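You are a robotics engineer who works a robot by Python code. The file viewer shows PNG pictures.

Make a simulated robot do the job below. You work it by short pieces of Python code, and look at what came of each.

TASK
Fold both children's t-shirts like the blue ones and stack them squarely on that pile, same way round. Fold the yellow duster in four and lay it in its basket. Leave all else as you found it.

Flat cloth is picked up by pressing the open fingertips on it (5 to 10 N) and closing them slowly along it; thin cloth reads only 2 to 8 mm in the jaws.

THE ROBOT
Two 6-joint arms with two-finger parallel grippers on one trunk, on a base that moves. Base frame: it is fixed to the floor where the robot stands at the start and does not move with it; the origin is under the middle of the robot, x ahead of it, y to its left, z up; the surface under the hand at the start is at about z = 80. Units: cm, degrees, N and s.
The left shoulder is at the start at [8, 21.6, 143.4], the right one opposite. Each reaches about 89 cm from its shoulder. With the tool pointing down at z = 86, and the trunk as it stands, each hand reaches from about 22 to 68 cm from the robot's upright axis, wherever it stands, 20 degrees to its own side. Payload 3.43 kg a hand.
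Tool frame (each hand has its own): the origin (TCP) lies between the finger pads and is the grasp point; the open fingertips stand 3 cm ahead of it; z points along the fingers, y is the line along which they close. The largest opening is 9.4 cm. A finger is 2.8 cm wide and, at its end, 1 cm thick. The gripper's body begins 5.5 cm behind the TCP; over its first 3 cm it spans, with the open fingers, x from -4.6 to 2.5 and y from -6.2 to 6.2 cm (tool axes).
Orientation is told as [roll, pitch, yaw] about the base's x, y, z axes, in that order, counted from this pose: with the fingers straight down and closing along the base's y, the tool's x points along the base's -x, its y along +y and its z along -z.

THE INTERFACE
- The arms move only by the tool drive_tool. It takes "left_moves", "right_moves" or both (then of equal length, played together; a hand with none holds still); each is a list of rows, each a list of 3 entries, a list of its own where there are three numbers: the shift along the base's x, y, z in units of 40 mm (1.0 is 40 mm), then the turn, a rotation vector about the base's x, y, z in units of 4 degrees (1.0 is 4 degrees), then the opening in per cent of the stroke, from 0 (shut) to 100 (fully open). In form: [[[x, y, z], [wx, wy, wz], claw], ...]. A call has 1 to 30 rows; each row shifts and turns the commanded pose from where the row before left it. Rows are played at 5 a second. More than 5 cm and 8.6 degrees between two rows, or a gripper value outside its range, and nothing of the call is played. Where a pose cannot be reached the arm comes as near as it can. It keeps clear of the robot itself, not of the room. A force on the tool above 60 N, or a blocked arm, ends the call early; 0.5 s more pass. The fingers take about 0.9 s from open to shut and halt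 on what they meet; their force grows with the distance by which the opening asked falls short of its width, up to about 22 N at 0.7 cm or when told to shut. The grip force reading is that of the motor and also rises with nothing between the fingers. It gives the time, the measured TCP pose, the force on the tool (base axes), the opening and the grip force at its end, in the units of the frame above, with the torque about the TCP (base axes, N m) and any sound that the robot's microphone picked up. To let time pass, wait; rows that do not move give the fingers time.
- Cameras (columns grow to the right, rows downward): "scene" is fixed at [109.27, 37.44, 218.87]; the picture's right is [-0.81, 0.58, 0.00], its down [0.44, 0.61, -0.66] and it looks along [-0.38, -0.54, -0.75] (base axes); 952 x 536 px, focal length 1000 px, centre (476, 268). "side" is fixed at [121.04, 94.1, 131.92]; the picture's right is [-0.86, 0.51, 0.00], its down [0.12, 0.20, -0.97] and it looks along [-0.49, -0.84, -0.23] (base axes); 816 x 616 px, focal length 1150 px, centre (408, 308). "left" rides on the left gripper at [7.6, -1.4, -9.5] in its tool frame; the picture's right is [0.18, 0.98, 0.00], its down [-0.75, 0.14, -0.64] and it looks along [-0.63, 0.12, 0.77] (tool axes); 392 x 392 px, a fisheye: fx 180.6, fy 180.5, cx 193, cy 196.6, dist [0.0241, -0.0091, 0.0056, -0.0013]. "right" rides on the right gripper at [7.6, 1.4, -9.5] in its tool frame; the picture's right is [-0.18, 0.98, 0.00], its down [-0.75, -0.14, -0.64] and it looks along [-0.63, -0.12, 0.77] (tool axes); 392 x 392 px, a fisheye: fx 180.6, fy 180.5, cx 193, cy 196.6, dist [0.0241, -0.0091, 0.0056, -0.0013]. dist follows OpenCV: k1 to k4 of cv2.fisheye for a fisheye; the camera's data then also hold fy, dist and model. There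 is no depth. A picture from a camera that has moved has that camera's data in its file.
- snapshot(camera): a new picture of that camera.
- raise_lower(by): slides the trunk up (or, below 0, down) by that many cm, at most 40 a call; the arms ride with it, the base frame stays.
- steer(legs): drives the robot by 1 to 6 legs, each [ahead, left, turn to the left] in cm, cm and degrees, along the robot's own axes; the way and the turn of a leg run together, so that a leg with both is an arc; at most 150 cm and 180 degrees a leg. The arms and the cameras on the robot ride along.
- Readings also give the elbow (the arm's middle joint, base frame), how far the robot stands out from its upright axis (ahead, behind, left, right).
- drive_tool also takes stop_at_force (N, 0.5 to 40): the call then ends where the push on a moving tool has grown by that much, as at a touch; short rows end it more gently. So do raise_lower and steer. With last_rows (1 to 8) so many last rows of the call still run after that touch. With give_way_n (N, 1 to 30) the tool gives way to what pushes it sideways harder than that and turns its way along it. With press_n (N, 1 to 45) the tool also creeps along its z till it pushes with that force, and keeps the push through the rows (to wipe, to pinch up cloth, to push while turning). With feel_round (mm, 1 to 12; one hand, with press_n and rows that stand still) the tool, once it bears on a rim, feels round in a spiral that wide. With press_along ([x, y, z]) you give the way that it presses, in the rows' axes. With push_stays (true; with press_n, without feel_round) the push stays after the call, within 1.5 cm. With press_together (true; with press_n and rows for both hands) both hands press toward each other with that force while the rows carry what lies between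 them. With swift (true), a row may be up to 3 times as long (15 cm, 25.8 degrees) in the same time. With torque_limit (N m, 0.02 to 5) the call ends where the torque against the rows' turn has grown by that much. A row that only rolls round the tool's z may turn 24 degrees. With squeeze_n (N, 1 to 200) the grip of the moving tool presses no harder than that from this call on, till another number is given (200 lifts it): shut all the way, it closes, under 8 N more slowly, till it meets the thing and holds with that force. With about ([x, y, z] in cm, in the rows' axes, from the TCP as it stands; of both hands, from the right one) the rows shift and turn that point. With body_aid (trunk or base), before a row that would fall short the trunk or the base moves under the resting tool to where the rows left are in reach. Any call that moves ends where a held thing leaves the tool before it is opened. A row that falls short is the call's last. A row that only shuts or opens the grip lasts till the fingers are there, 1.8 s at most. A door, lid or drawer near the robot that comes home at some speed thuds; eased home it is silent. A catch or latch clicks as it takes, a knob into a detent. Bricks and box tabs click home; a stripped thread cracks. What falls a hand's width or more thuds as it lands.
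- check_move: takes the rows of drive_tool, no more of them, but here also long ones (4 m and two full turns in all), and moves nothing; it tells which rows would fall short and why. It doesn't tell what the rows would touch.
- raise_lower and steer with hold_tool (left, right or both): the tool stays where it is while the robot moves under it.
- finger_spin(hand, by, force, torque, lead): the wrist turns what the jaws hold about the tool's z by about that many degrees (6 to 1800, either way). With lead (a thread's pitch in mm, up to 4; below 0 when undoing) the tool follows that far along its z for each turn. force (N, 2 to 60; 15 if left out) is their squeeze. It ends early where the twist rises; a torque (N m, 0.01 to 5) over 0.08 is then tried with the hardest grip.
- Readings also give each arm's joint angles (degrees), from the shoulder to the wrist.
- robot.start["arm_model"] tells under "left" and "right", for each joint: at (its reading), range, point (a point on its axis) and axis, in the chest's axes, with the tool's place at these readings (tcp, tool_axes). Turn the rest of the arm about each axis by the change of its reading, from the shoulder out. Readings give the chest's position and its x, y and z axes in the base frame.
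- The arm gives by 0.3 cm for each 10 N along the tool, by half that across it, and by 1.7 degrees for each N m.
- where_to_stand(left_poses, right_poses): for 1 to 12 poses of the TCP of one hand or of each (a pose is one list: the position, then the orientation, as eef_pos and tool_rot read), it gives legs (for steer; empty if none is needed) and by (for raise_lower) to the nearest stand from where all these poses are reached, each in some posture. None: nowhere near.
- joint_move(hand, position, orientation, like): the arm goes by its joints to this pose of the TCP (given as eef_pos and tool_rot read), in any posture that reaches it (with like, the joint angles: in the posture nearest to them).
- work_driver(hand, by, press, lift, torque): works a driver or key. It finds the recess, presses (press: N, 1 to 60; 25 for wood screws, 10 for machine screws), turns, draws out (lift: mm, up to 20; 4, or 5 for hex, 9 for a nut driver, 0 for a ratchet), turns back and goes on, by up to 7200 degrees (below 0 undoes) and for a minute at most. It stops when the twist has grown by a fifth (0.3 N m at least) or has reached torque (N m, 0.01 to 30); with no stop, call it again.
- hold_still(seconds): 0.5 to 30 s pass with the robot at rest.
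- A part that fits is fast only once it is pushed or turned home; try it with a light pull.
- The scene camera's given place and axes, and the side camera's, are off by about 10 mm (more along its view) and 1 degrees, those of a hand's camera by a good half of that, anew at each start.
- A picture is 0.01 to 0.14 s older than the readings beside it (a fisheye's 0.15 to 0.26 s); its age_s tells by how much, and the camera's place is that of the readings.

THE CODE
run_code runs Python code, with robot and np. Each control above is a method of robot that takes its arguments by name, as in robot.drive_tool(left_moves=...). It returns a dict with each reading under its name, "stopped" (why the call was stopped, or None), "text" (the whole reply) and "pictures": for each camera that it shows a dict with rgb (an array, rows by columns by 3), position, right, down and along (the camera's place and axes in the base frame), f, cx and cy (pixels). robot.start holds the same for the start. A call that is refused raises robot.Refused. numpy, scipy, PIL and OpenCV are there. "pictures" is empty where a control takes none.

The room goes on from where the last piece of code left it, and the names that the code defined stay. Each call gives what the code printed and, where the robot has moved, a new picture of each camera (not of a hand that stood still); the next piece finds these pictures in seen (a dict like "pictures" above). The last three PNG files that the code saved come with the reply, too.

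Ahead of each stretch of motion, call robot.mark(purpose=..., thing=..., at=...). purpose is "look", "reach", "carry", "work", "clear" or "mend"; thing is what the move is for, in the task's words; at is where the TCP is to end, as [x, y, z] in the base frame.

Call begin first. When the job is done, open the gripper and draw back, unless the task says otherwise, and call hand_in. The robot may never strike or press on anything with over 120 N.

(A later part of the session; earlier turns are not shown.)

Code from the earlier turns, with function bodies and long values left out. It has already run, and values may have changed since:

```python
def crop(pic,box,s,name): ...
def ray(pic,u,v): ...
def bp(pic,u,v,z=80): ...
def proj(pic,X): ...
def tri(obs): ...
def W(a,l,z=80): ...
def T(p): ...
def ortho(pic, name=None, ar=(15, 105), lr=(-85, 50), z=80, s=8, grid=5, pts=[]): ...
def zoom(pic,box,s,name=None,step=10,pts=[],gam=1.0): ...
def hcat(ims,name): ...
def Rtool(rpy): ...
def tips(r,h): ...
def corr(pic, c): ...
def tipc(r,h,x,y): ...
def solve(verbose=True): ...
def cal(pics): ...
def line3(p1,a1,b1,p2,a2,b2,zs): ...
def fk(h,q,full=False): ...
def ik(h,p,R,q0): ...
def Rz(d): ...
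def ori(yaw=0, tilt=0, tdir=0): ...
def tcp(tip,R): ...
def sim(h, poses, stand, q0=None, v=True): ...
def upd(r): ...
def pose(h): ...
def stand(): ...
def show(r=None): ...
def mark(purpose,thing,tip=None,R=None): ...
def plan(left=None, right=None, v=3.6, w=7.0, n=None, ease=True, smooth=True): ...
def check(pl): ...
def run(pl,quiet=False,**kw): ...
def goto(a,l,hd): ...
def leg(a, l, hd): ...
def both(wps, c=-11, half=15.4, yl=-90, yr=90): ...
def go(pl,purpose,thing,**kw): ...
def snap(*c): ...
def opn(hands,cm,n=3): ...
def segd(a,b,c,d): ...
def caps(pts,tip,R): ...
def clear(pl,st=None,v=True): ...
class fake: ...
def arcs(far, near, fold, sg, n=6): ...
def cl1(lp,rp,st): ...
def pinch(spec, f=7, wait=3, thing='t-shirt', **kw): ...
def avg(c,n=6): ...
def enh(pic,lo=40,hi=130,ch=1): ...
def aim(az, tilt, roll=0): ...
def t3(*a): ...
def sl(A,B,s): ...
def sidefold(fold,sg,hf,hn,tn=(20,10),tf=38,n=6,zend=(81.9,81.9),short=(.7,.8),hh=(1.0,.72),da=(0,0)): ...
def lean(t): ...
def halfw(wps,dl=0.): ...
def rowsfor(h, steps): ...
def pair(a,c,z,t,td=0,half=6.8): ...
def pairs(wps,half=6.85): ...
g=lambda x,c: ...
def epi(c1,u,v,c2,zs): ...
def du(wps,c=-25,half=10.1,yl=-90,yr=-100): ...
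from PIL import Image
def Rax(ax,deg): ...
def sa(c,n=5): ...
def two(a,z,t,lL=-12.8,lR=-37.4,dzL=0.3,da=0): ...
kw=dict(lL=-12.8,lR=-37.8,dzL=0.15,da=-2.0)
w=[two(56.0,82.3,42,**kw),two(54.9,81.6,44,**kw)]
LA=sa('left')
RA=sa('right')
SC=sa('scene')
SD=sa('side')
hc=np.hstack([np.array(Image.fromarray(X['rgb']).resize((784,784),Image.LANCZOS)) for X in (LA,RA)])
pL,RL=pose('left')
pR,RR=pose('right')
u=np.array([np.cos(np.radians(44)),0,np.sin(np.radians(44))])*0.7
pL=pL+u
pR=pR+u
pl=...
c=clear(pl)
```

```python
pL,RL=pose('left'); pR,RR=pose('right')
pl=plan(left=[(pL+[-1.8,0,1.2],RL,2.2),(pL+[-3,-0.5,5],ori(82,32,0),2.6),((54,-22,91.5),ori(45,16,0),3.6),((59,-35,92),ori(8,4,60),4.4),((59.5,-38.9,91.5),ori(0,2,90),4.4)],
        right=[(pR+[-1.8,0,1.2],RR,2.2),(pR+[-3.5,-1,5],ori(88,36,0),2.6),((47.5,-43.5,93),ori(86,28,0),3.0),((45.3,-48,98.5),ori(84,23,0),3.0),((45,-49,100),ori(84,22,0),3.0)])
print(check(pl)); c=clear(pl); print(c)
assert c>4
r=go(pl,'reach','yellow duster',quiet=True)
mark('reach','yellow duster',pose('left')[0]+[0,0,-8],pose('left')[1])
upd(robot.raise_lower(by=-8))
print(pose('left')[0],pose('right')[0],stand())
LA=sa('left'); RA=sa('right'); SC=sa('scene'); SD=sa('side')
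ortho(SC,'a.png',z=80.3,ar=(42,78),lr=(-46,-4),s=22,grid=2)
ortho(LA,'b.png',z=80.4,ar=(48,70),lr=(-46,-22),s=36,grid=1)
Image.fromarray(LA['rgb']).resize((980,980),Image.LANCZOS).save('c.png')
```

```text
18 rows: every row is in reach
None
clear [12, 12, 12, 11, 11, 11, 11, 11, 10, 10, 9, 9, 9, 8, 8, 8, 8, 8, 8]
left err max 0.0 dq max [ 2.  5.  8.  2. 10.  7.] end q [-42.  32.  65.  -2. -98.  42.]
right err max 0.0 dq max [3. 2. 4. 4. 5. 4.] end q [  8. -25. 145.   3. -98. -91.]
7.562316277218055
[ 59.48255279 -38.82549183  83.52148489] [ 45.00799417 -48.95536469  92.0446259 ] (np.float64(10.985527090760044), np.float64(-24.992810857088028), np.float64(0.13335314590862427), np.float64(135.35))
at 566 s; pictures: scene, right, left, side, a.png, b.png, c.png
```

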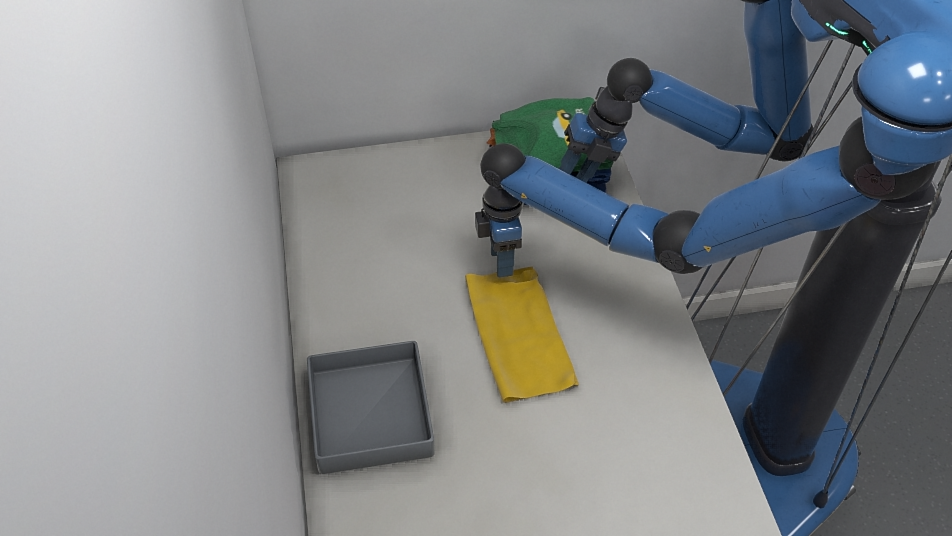

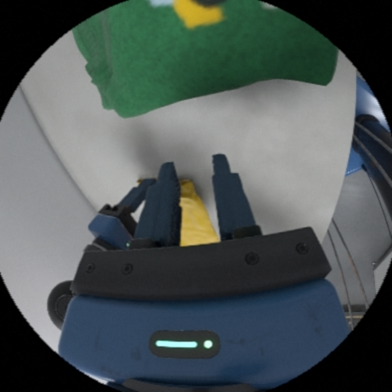

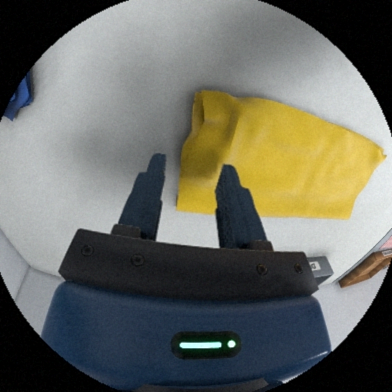

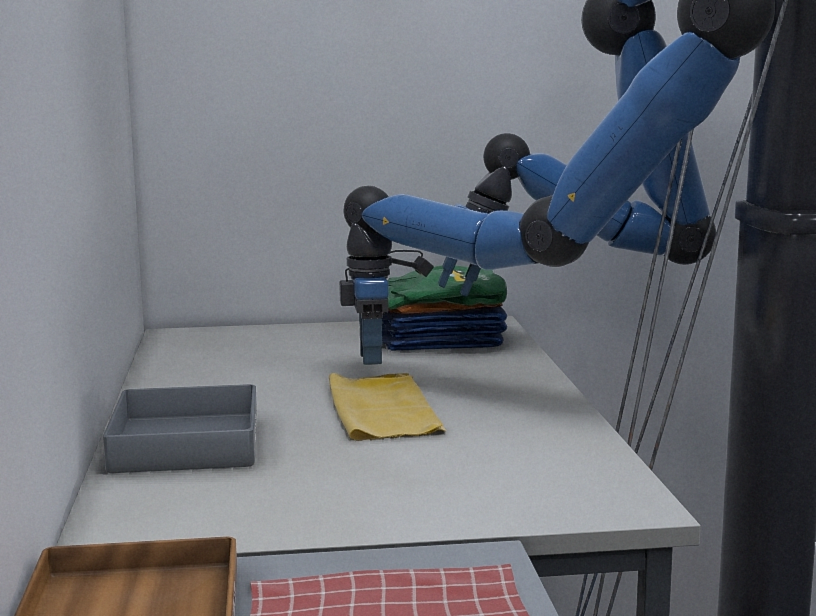

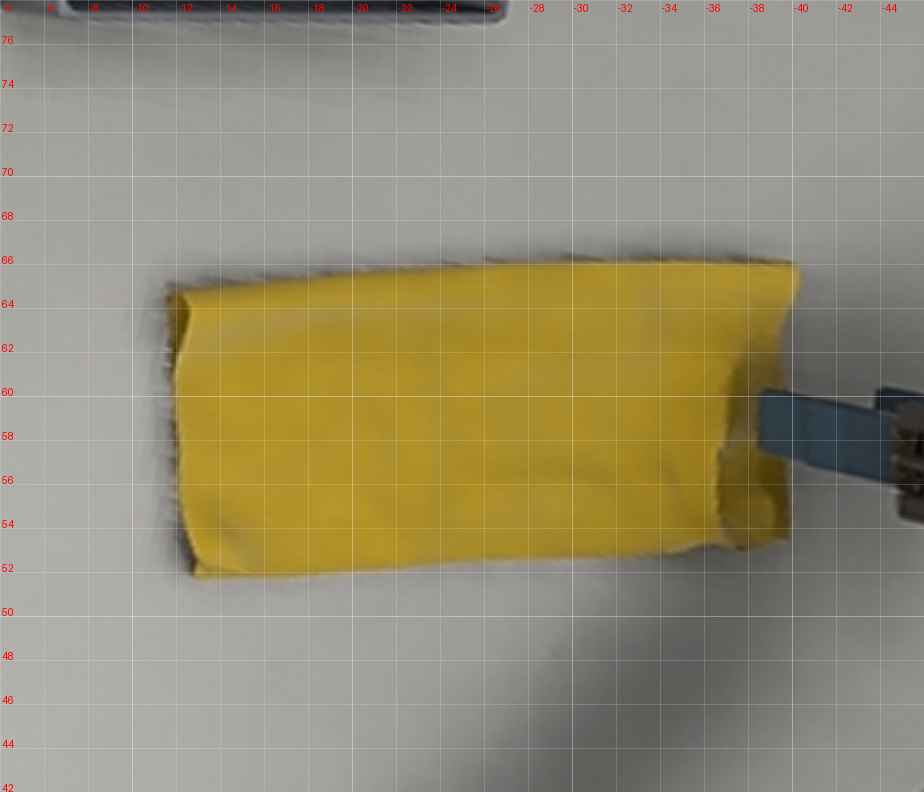

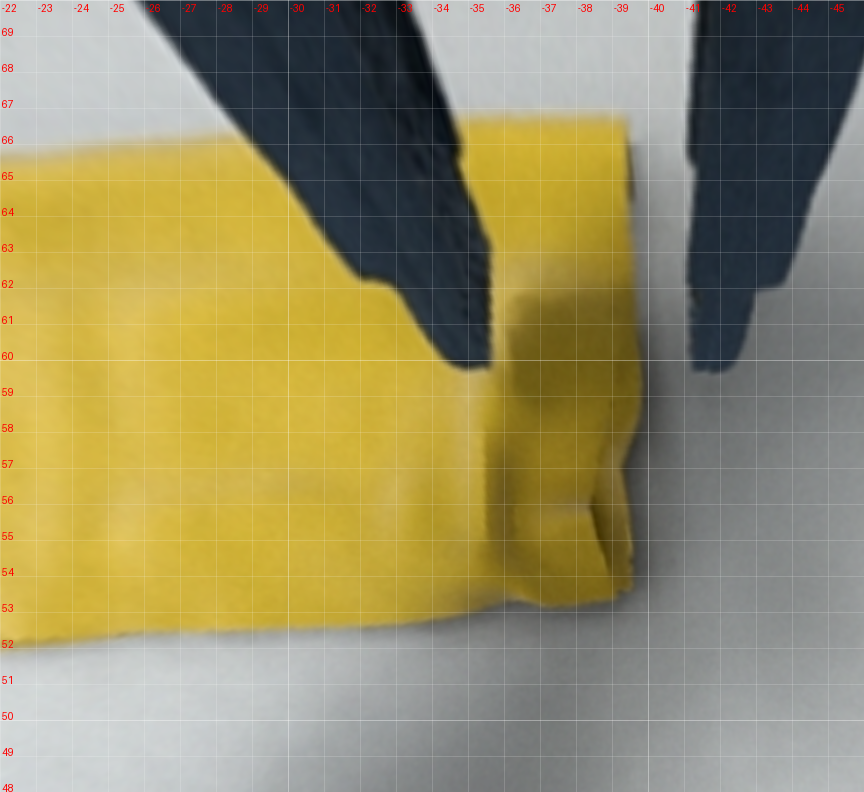

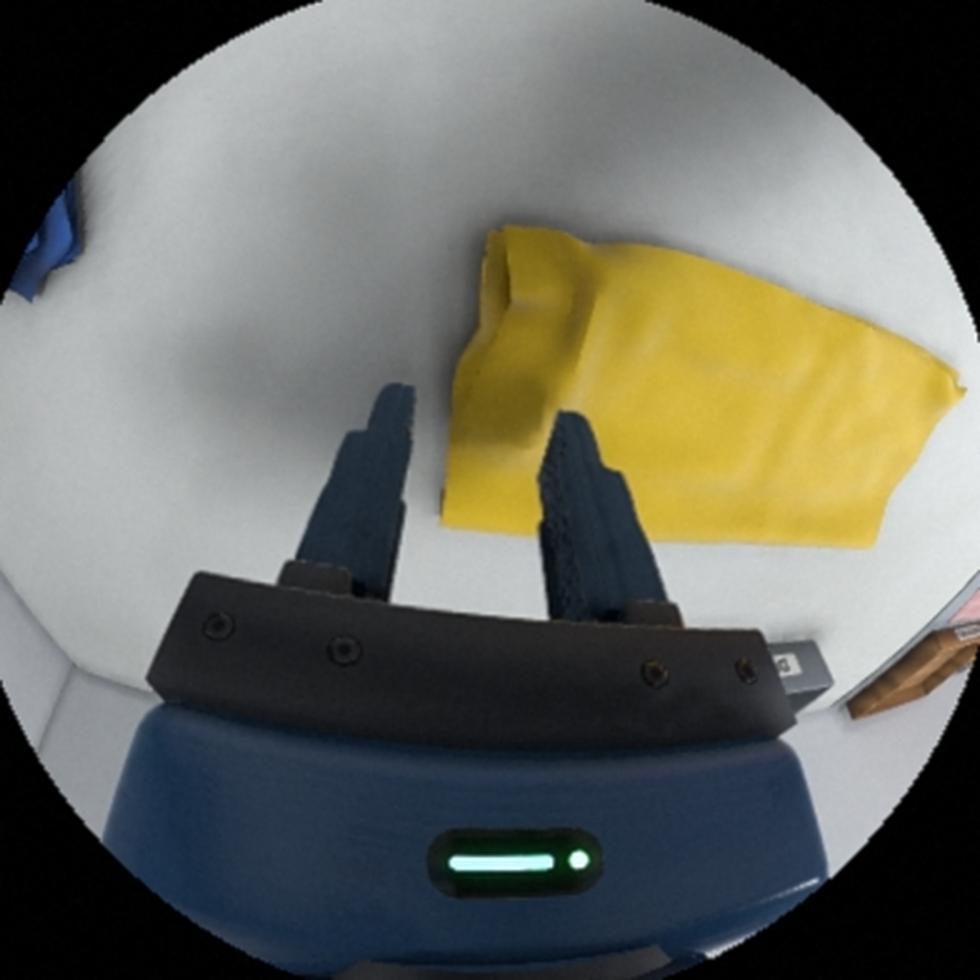

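```python
pl=plan(left=[((59.6,-39.3,80.9),ori(0,2.2,90),4.4)],n=4)
r=go(pl,'reach','yellow duster',quiet=True)
r=pinch({'left':((0,0,-0.85),(0,1.95,0))},f=8,thing='yellow duster')
LA=sa('left'); SC=sa('scene')
zoom(LA,(110,70,290,230),5,'b.png',step=10,gam=0.7)
zoom(SC,(455,235,575,325),8,'a.png',step=5,gam=0.9)
```

```text
left tip [ 59.7 -37.5  80.2] z [ 0.01  0.03 -1.  ] x [-1.    0.   -0.01] open 0.28 gf 21.8 F [0.3, -1.8, 7.8] q [-41.  31.  61.  -2. -93.  40.]
right tip [ 44.9 -48.9  92. ] z [ 0.38  0.   -0.93] x [-0.09 -1.   -0.04] open 2.85 gf 0.0 F [0.0, -0.1, 1.5] q [  8. -25. 145.   3. -98. -92.]
stand [ 1.090e+01 -2.500e+01  1.000e-01  1.354e+02] t 571.4
at 571 s; pictures: scene, left, side, b.png, a.png
```

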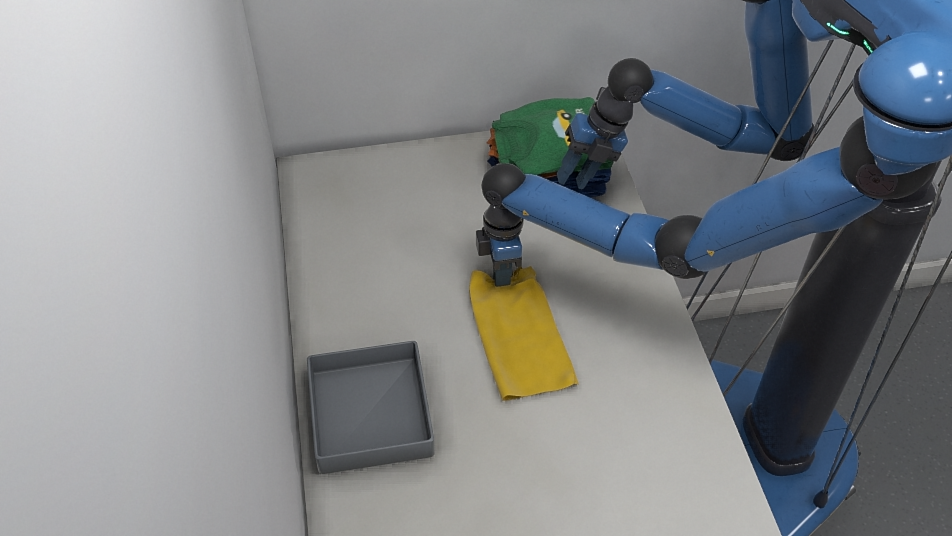

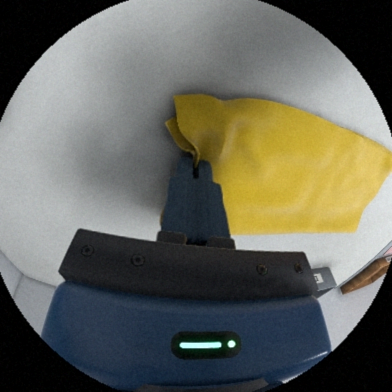

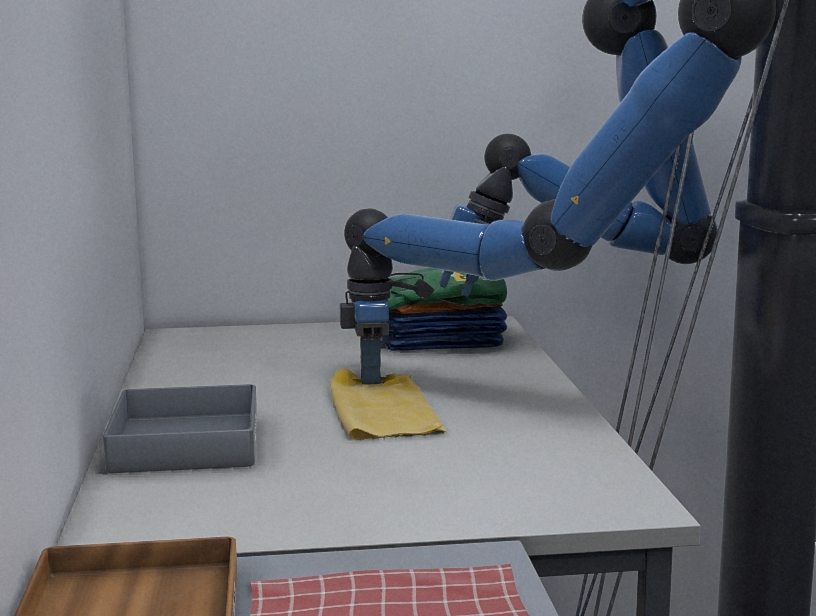

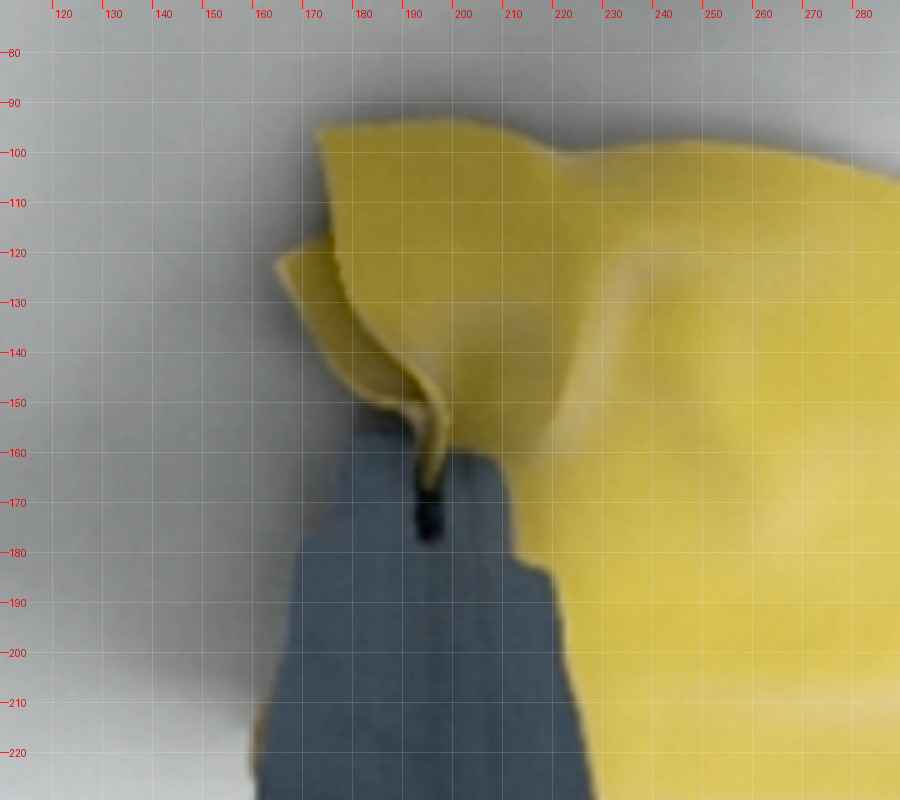

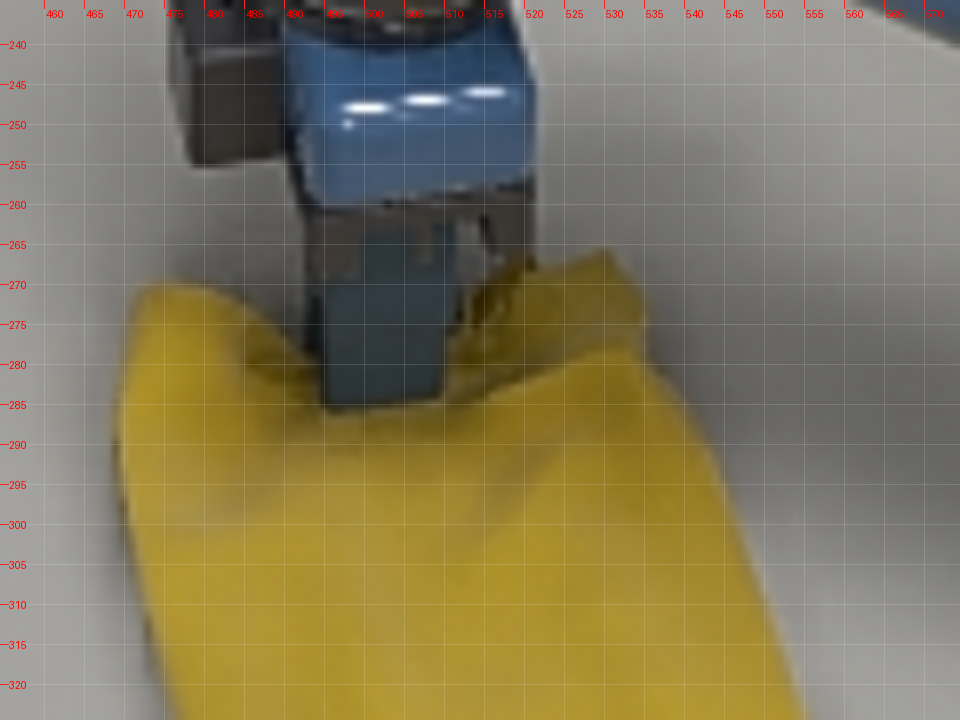

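```python
wp=[((59.7,-36.9,83.2),ori(0,4,-90),0),((59.5,-34.3,86.9),ori(0,12,-90),0),((59.3,-29.8,89.6),ori(-1,20,-90),0),((59.0,-24.5,89.6),ori(-1,27,-90),0),((58.8,-20.5,87.5),ori(-2,32,-90),0),((58.6,-17.3,85.0),ori(-2,37,-90),0),((58.5,-15.2,82.7),ori(-2,40,-90),0)]
pl=plan(left=wp,v=2.2)
print(check(pl)); print(clear(pl))
r=go(pl,'work','yellow duster')
LA=sa('left'); SC=sa('scene'); SD=sa('side'); RA=sa('right')
ortho(SC,'a.png',z=80.8,ar=(46,72),lr=(-32,-4),s=30,grid=2)
Image.fromarray(LA['rgb']).resize((980,980),Image.LANCZOS).save('b.png')
zoom(SD,(290,330,500,470),5,'c.png',step=10,gam=0.8)
```

```text
16 rows: every row is in reach
None
clear [9, 9, 10, 11, 12, 14, 16, 18, 19, 22, 24, 26, 28, 30, 32, 33, 33]
left err max 0.0 dq max [4. 2. 7. 3. 2. 4.] end q [  5.   7.  92.  40. -99.  -0.]
right err max 0.0 dq max [0. 0. 0. 0. 0. 0.] end q [  8. -25. 145.   3. -98. -91.]
8.957317710611836
left tip [ 58.3 -15.1  82.2] z [-0.01 -0.64 -0.77] x [-1.    0.03 -0.02] open 0.28 gf 21.8 F [0.4, -0.9, 1.2] q [  5.   6.  91.  40. -99.  -1.]
right tip [ 44.9 -48.9  92. ] z [ 0.38  0.   -0.93] x [-0.09 -1.   -0.04] open 2.85 gf 0.0 F [0.2, 0.1, 1.6] q [  8. -25. 145.   3. -98. -92.]
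stand [ 1.100e+01 -2.500e+01  1.000e-01  1.354e+02] t 574.9
at 575 s; pictures: scene, left, side, a.png, b.png, c.png
```

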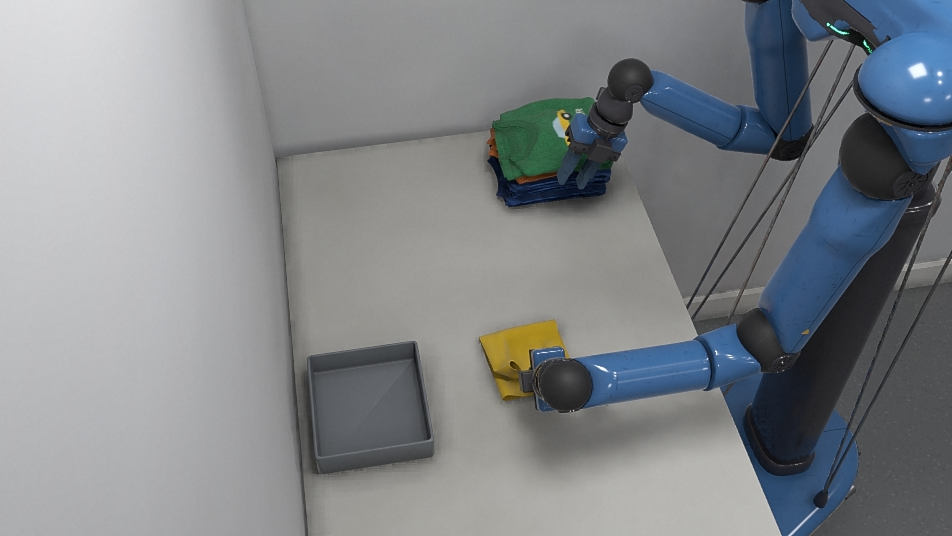

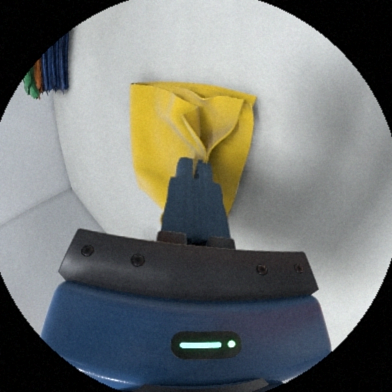

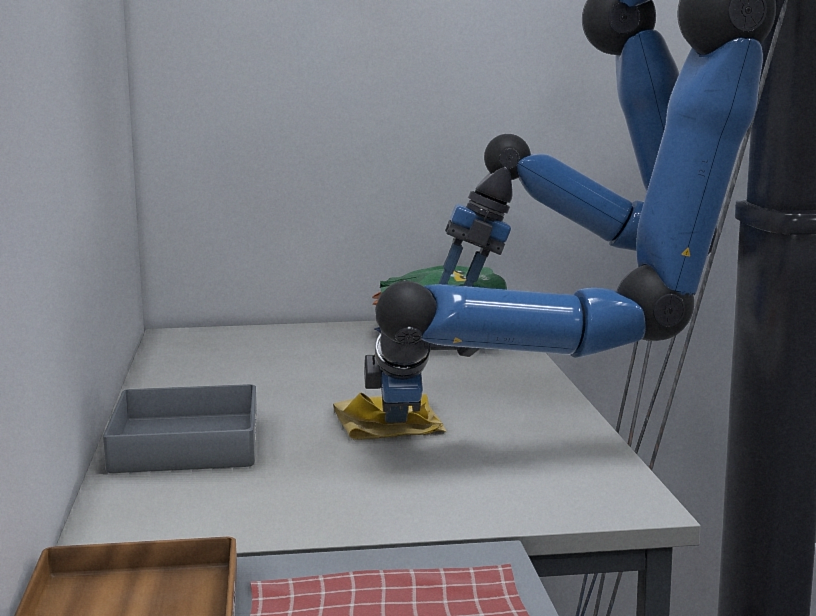

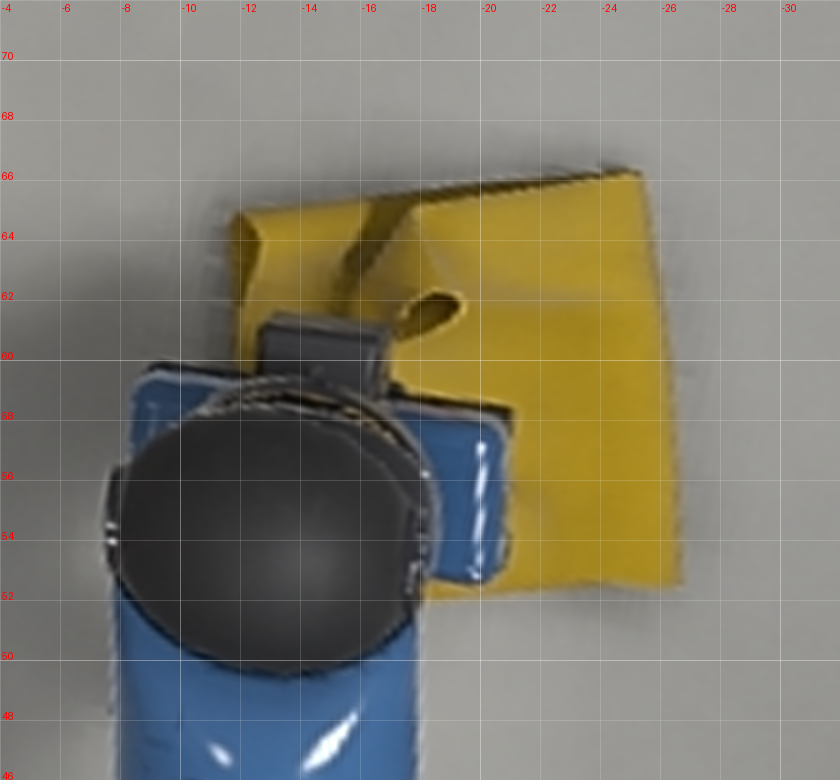

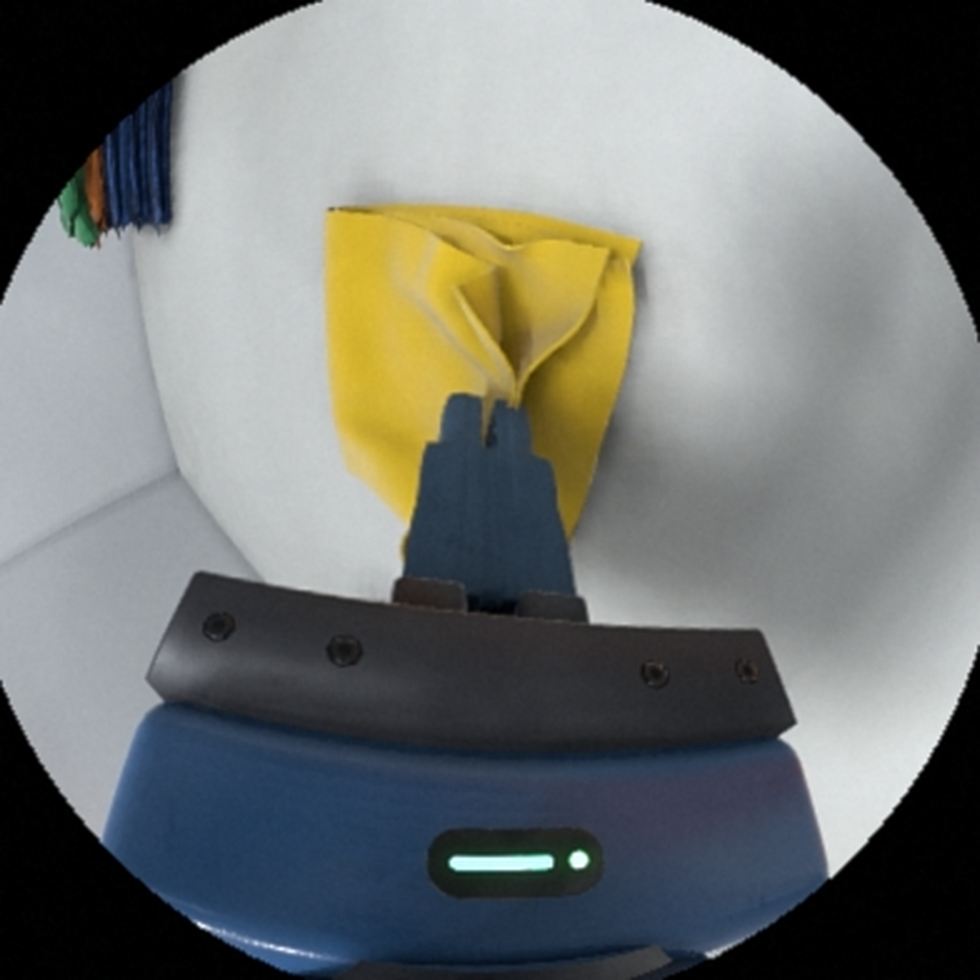

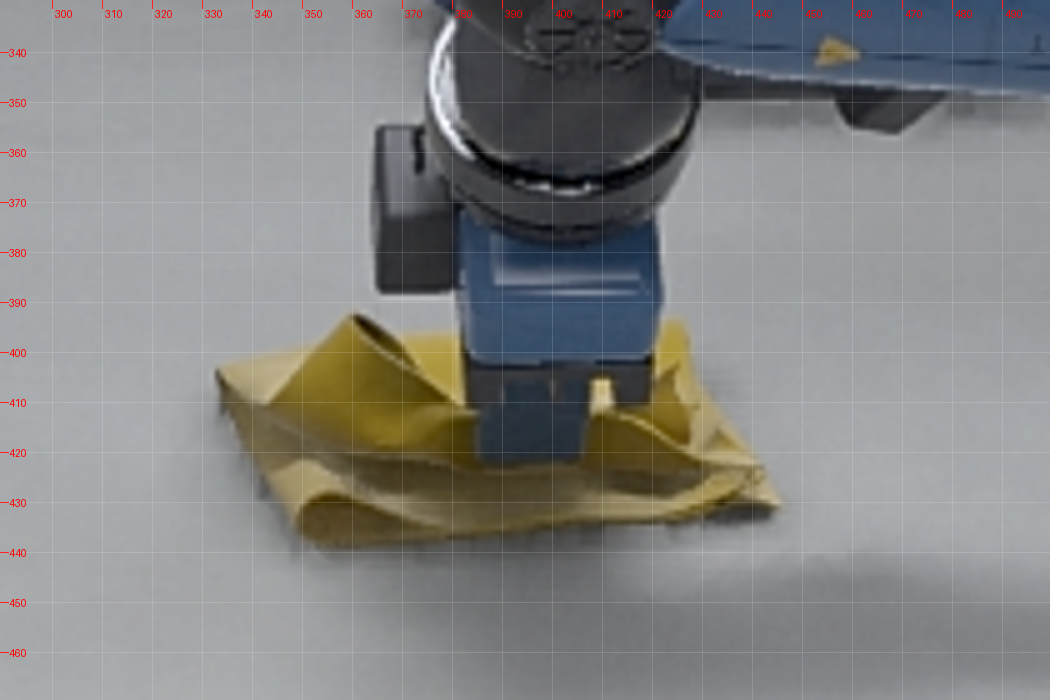

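```python
R=ori(-2,46,-90)
pl=plan(left=[((58.4,-13.9,82.1),R,0)],n=3)
r=go(pl,'work','yellow duster',quiet=True)
p,_=pose('left')
u=np.array([0,-np.cos(np.radians(46)),np.sin(np.radians(46))])*0.8
pl=plan(left=[(p+u,R,2.2)],n=3)
r=go(pl,'clear','yellow duster',quiet=True)
p=p+u
pl=plan(left=[(p+[0,1.8,1.0],R,2.4),(p+[0,3.2,2.6],ori(-2,36,-90),3.0),(p+[0,3.2,4.2],ori(-2,18,-90),4.0),((58.4,-12.0,87.0),ori(-2,4,-90),4.6)],v=2.0)
r=go(pl,'clear','yellow duster')
LA=sa('left'); SC=sa('scene'); SD=sa('side')
ortho(LA,'a.png',z=80.8,ar=(46,72),lr=(-32,-4),s=30,grid=2)
Image.fromarray(LA['rgb']).resize((980,980),Image.LANCZOS).save('b.png')
zoom(SD,(290,330,500,470),5,'c.png',step=10,gam=0.8)
```

```text
left tip [ 58.4 -12.   87.1] z [-0.   -0.07 -1.  ] x [-1.    0.03  0.  ] open 4.56 gf 0.1 F [0.7, 0.7, -0.3] q [ -10.   10.  105.    4. -115.   10.]
right tip [ 44.9 -48.9  92. ] z [ 0.38  0.   -0.93] x [-0.09 -1.   -0.04] open 2.85 gf 0.0 F [0.1, -0.1, 1.6] q [  8. -25. 145.   3. -98. -92.]
stand [ 1.100e+01 -2.500e+01  1.000e-01  1.354e+02] t 579.1
at 579 s; pictures: scene, left, side, a.png, b.png, c.png
```

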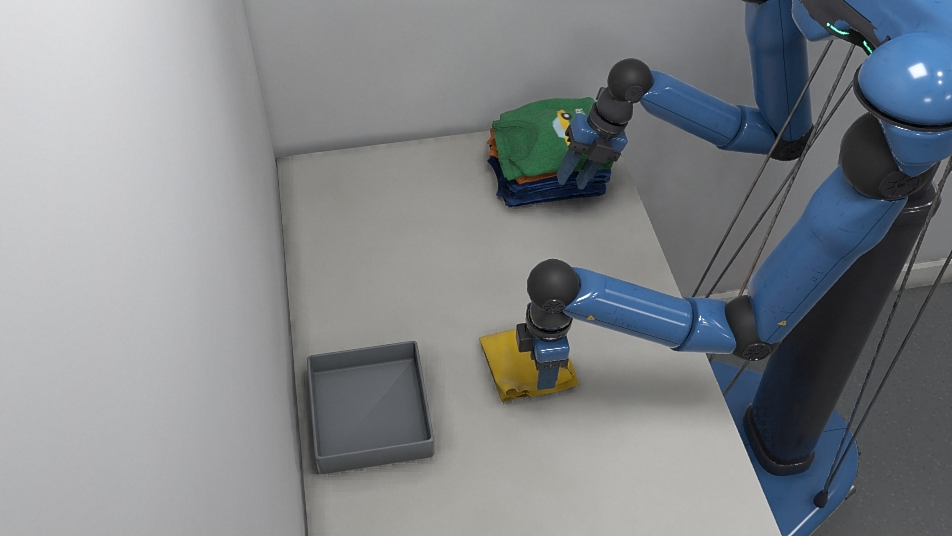

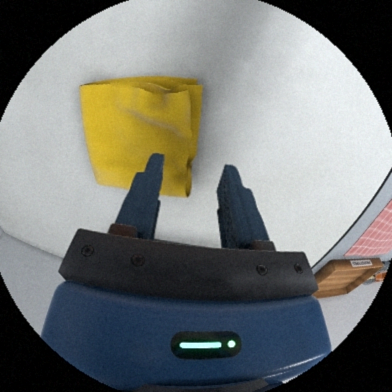

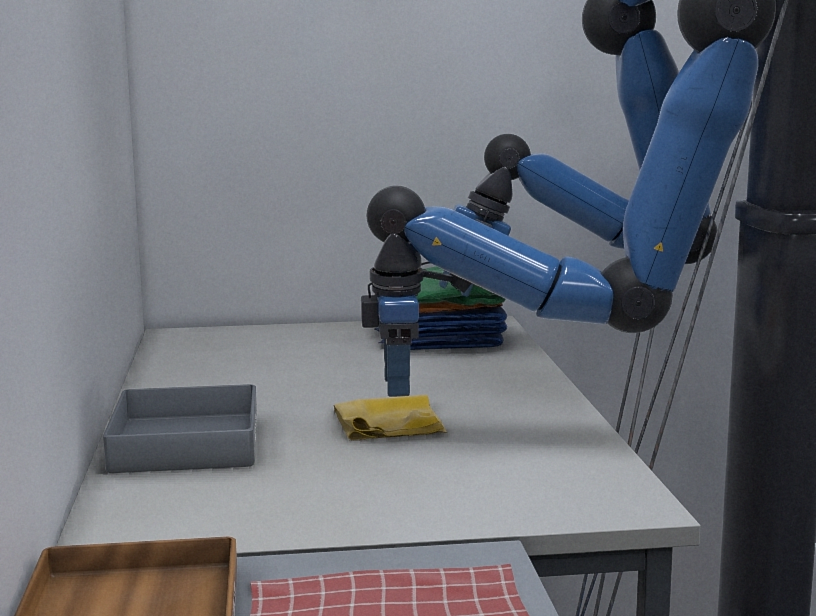

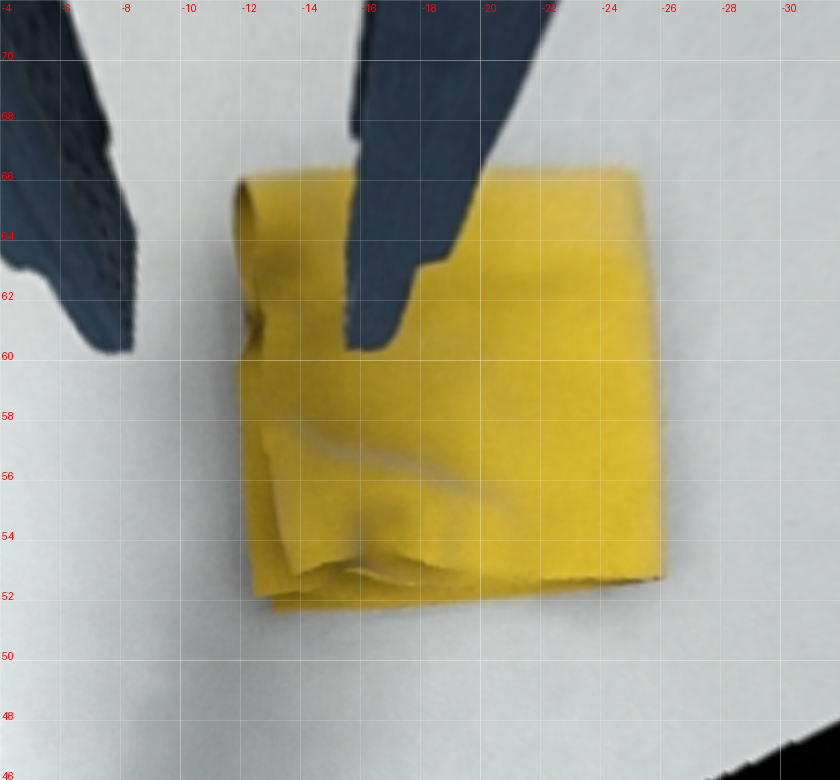

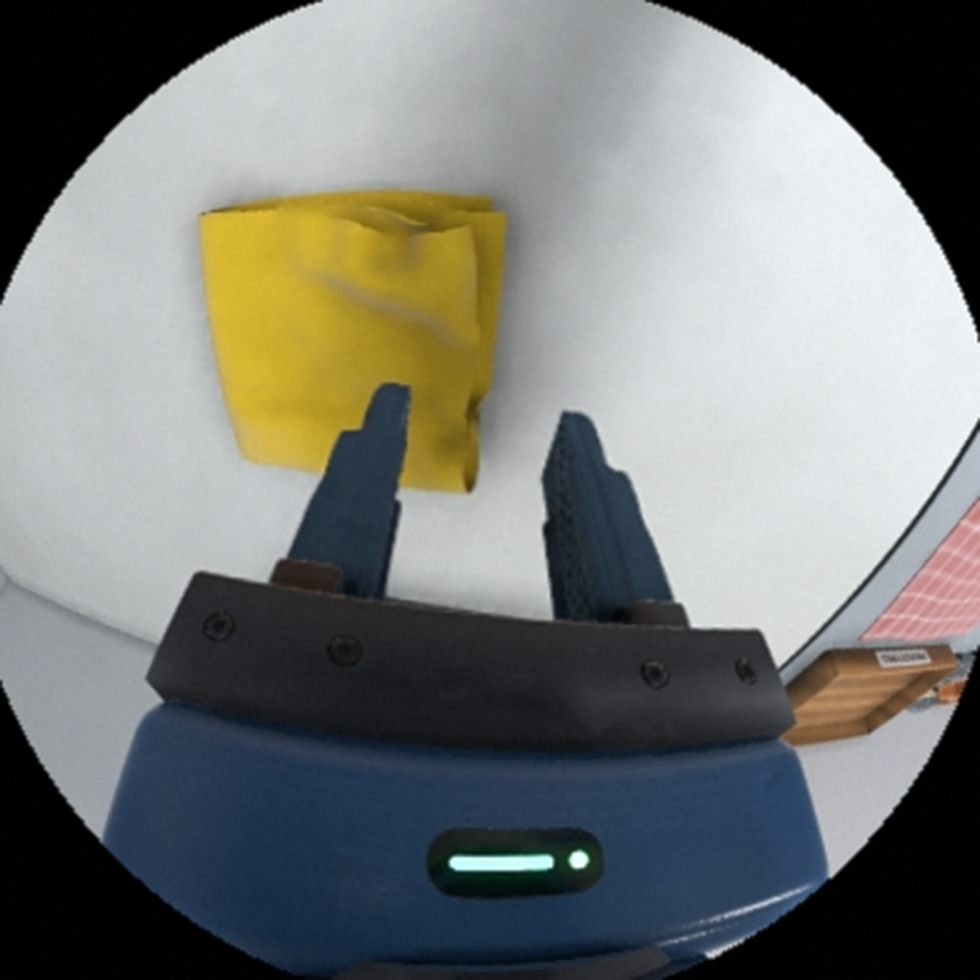

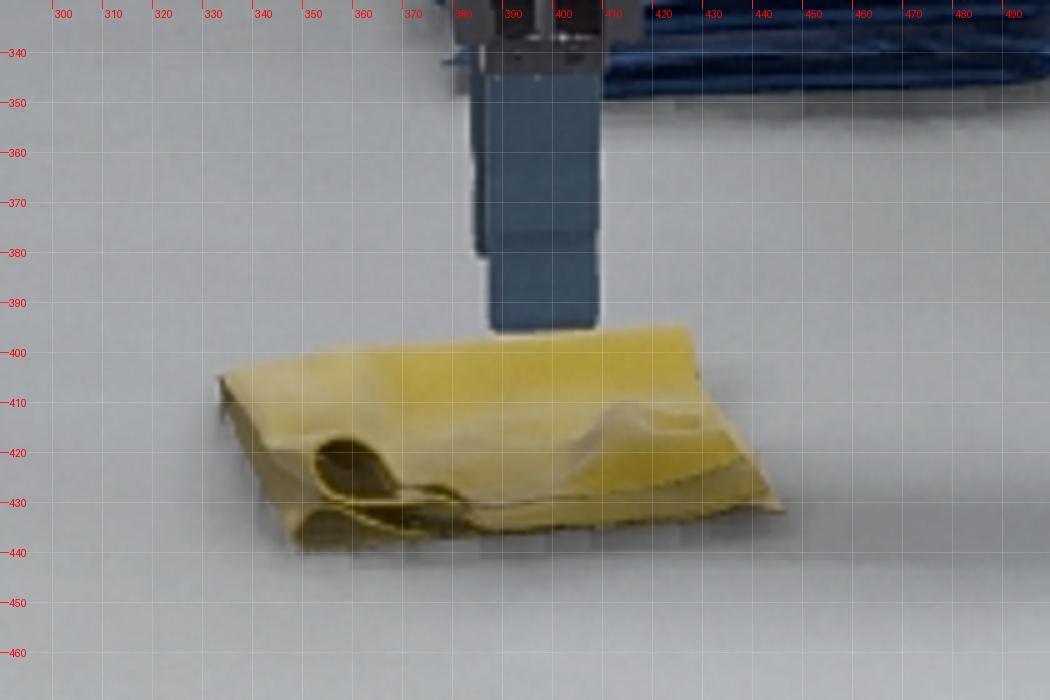

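```python
R=ori(-2,4.5,-92)
pl=plan(left=[((58.7,-13.0,83.5),R,4.1),((58.8,-13.25,81.1),R,4.1)],v=2.0)
r=go(pl,'reach','yellow duster',quiet=True)
r=pinch({'left':((0,0,-0.95),(-0.05,-1.7,-0.08))},f=8,thing='yellow duster')
LA=sa('left'); SC=sa('scene'); SD=sa('side')
zoom(LA,(110,70,290,230),5,'b.png',step=10,gam=0.7)
zoom(SD,(320,380,460,450),7,'c.png',step=10,gam=0.8)
```

```text
left tip [ 58.9 -14.9  80.3] z [ 0.   -0.08 -1.  ] x [-1.    0.03 -0.01] open 0.68 gf 9.1 F [3.2, 2.8, 8.0] q [ -14.    9.   94.    4. -102.   13.]
right tip [ 44.9 -48.9  92. ] z [ 0.38  0.   -0.93] x [-0.09 -1.   -0.04] open 2.85 gf 0.1 F [0.1, -0.1, 2.3] q [  8. -25. 145.   3. -98. -92.]
stand [ 1.090e+01 -2.500e+01  1.000e-01  1.354e+02] t 588.5
at 589 s; pictures: scene, left, side, b.png, c.png
```

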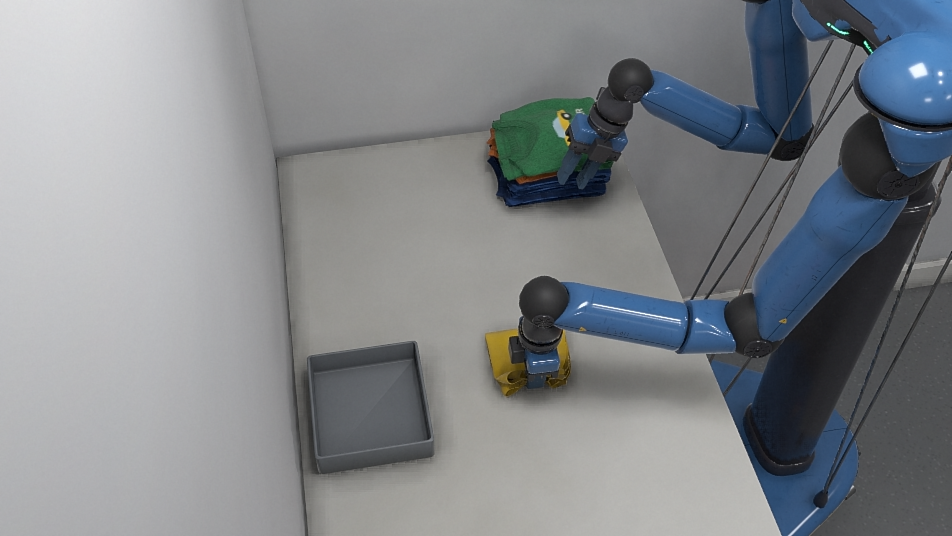

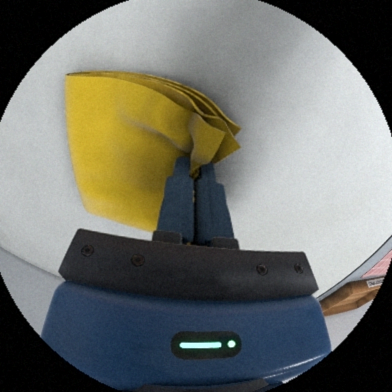

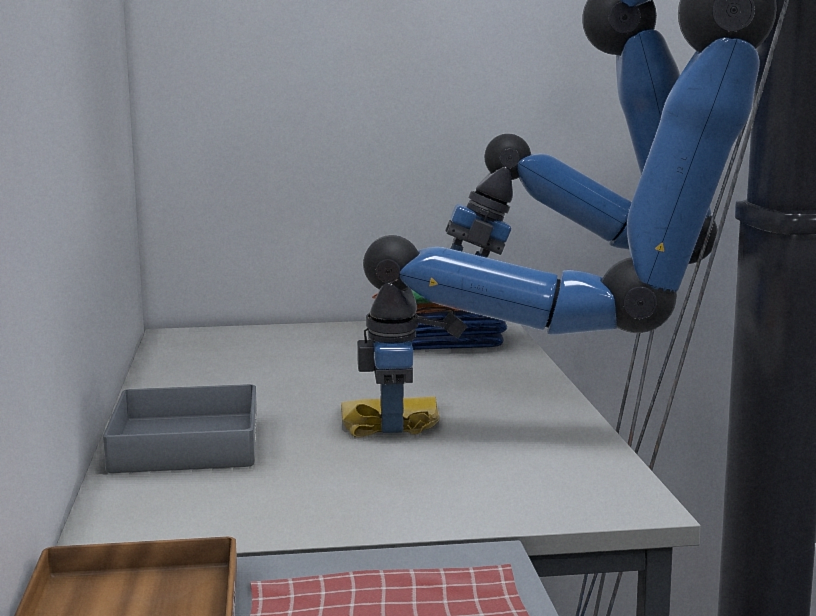

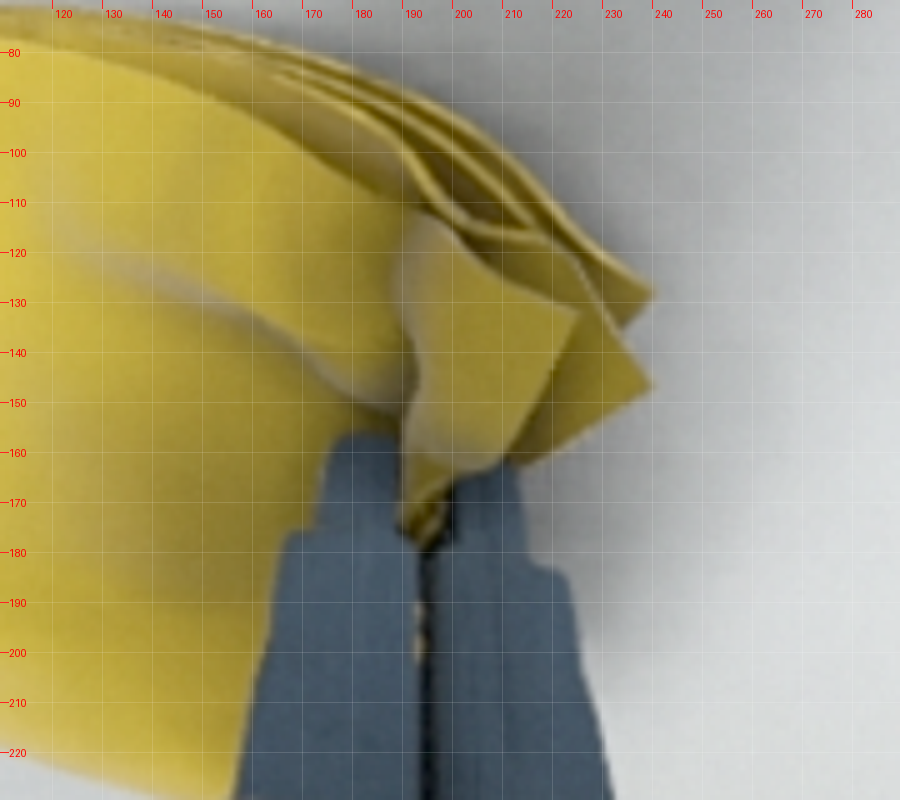

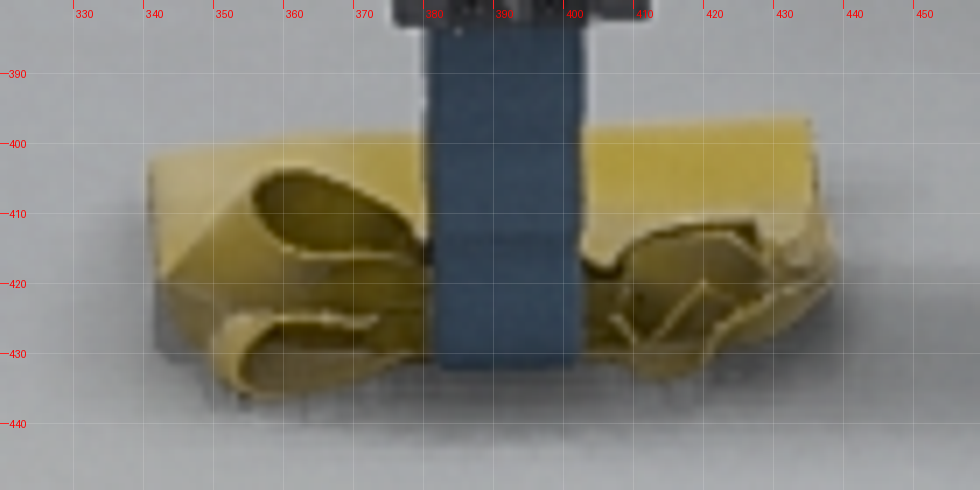

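```python
pl=plan(left=[((58.9,-15.3,83),ori(-2,9,-92),0),((59.3,-16.5,87.3),ori(0,18,-80),0)],v=1.8)
r=go(pl,'carry','yellow duster')
LA=sa('left'); SC=sa('scene'); SD=sa('side')
zoom(LA,(90,50,290,230),5,'b.png',step=10,gam=0.7)
zoom(SD,(320,340,460,450),7,'c.png',step=10,gam=0.8)
```

```text
left tip [ 59.2 -16.6  87. ] z [ 0.05 -0.31 -0.95] x [-1.   -0.   -0.05] open 0.47 gf 4.5 F [1.6, 0.9, -1.3] q [  -9.    8.  105.   18. -107.   15.]
right tip [ 44.9 -48.9  92. ] z [ 0.38  0.   -0.93] x [-0.09 -1.   -0.04] open 2.85 gf 0.0 F [-0.1, 0.3, 2.2] q [  8. -25. 145.   3. -98. -92.]
stand [ 1.100e+01 -2.500e+01  1.000e-01  1.354e+02] t 590.1
at 590 s; pictures: scene, left, side, b.png, c.png
```

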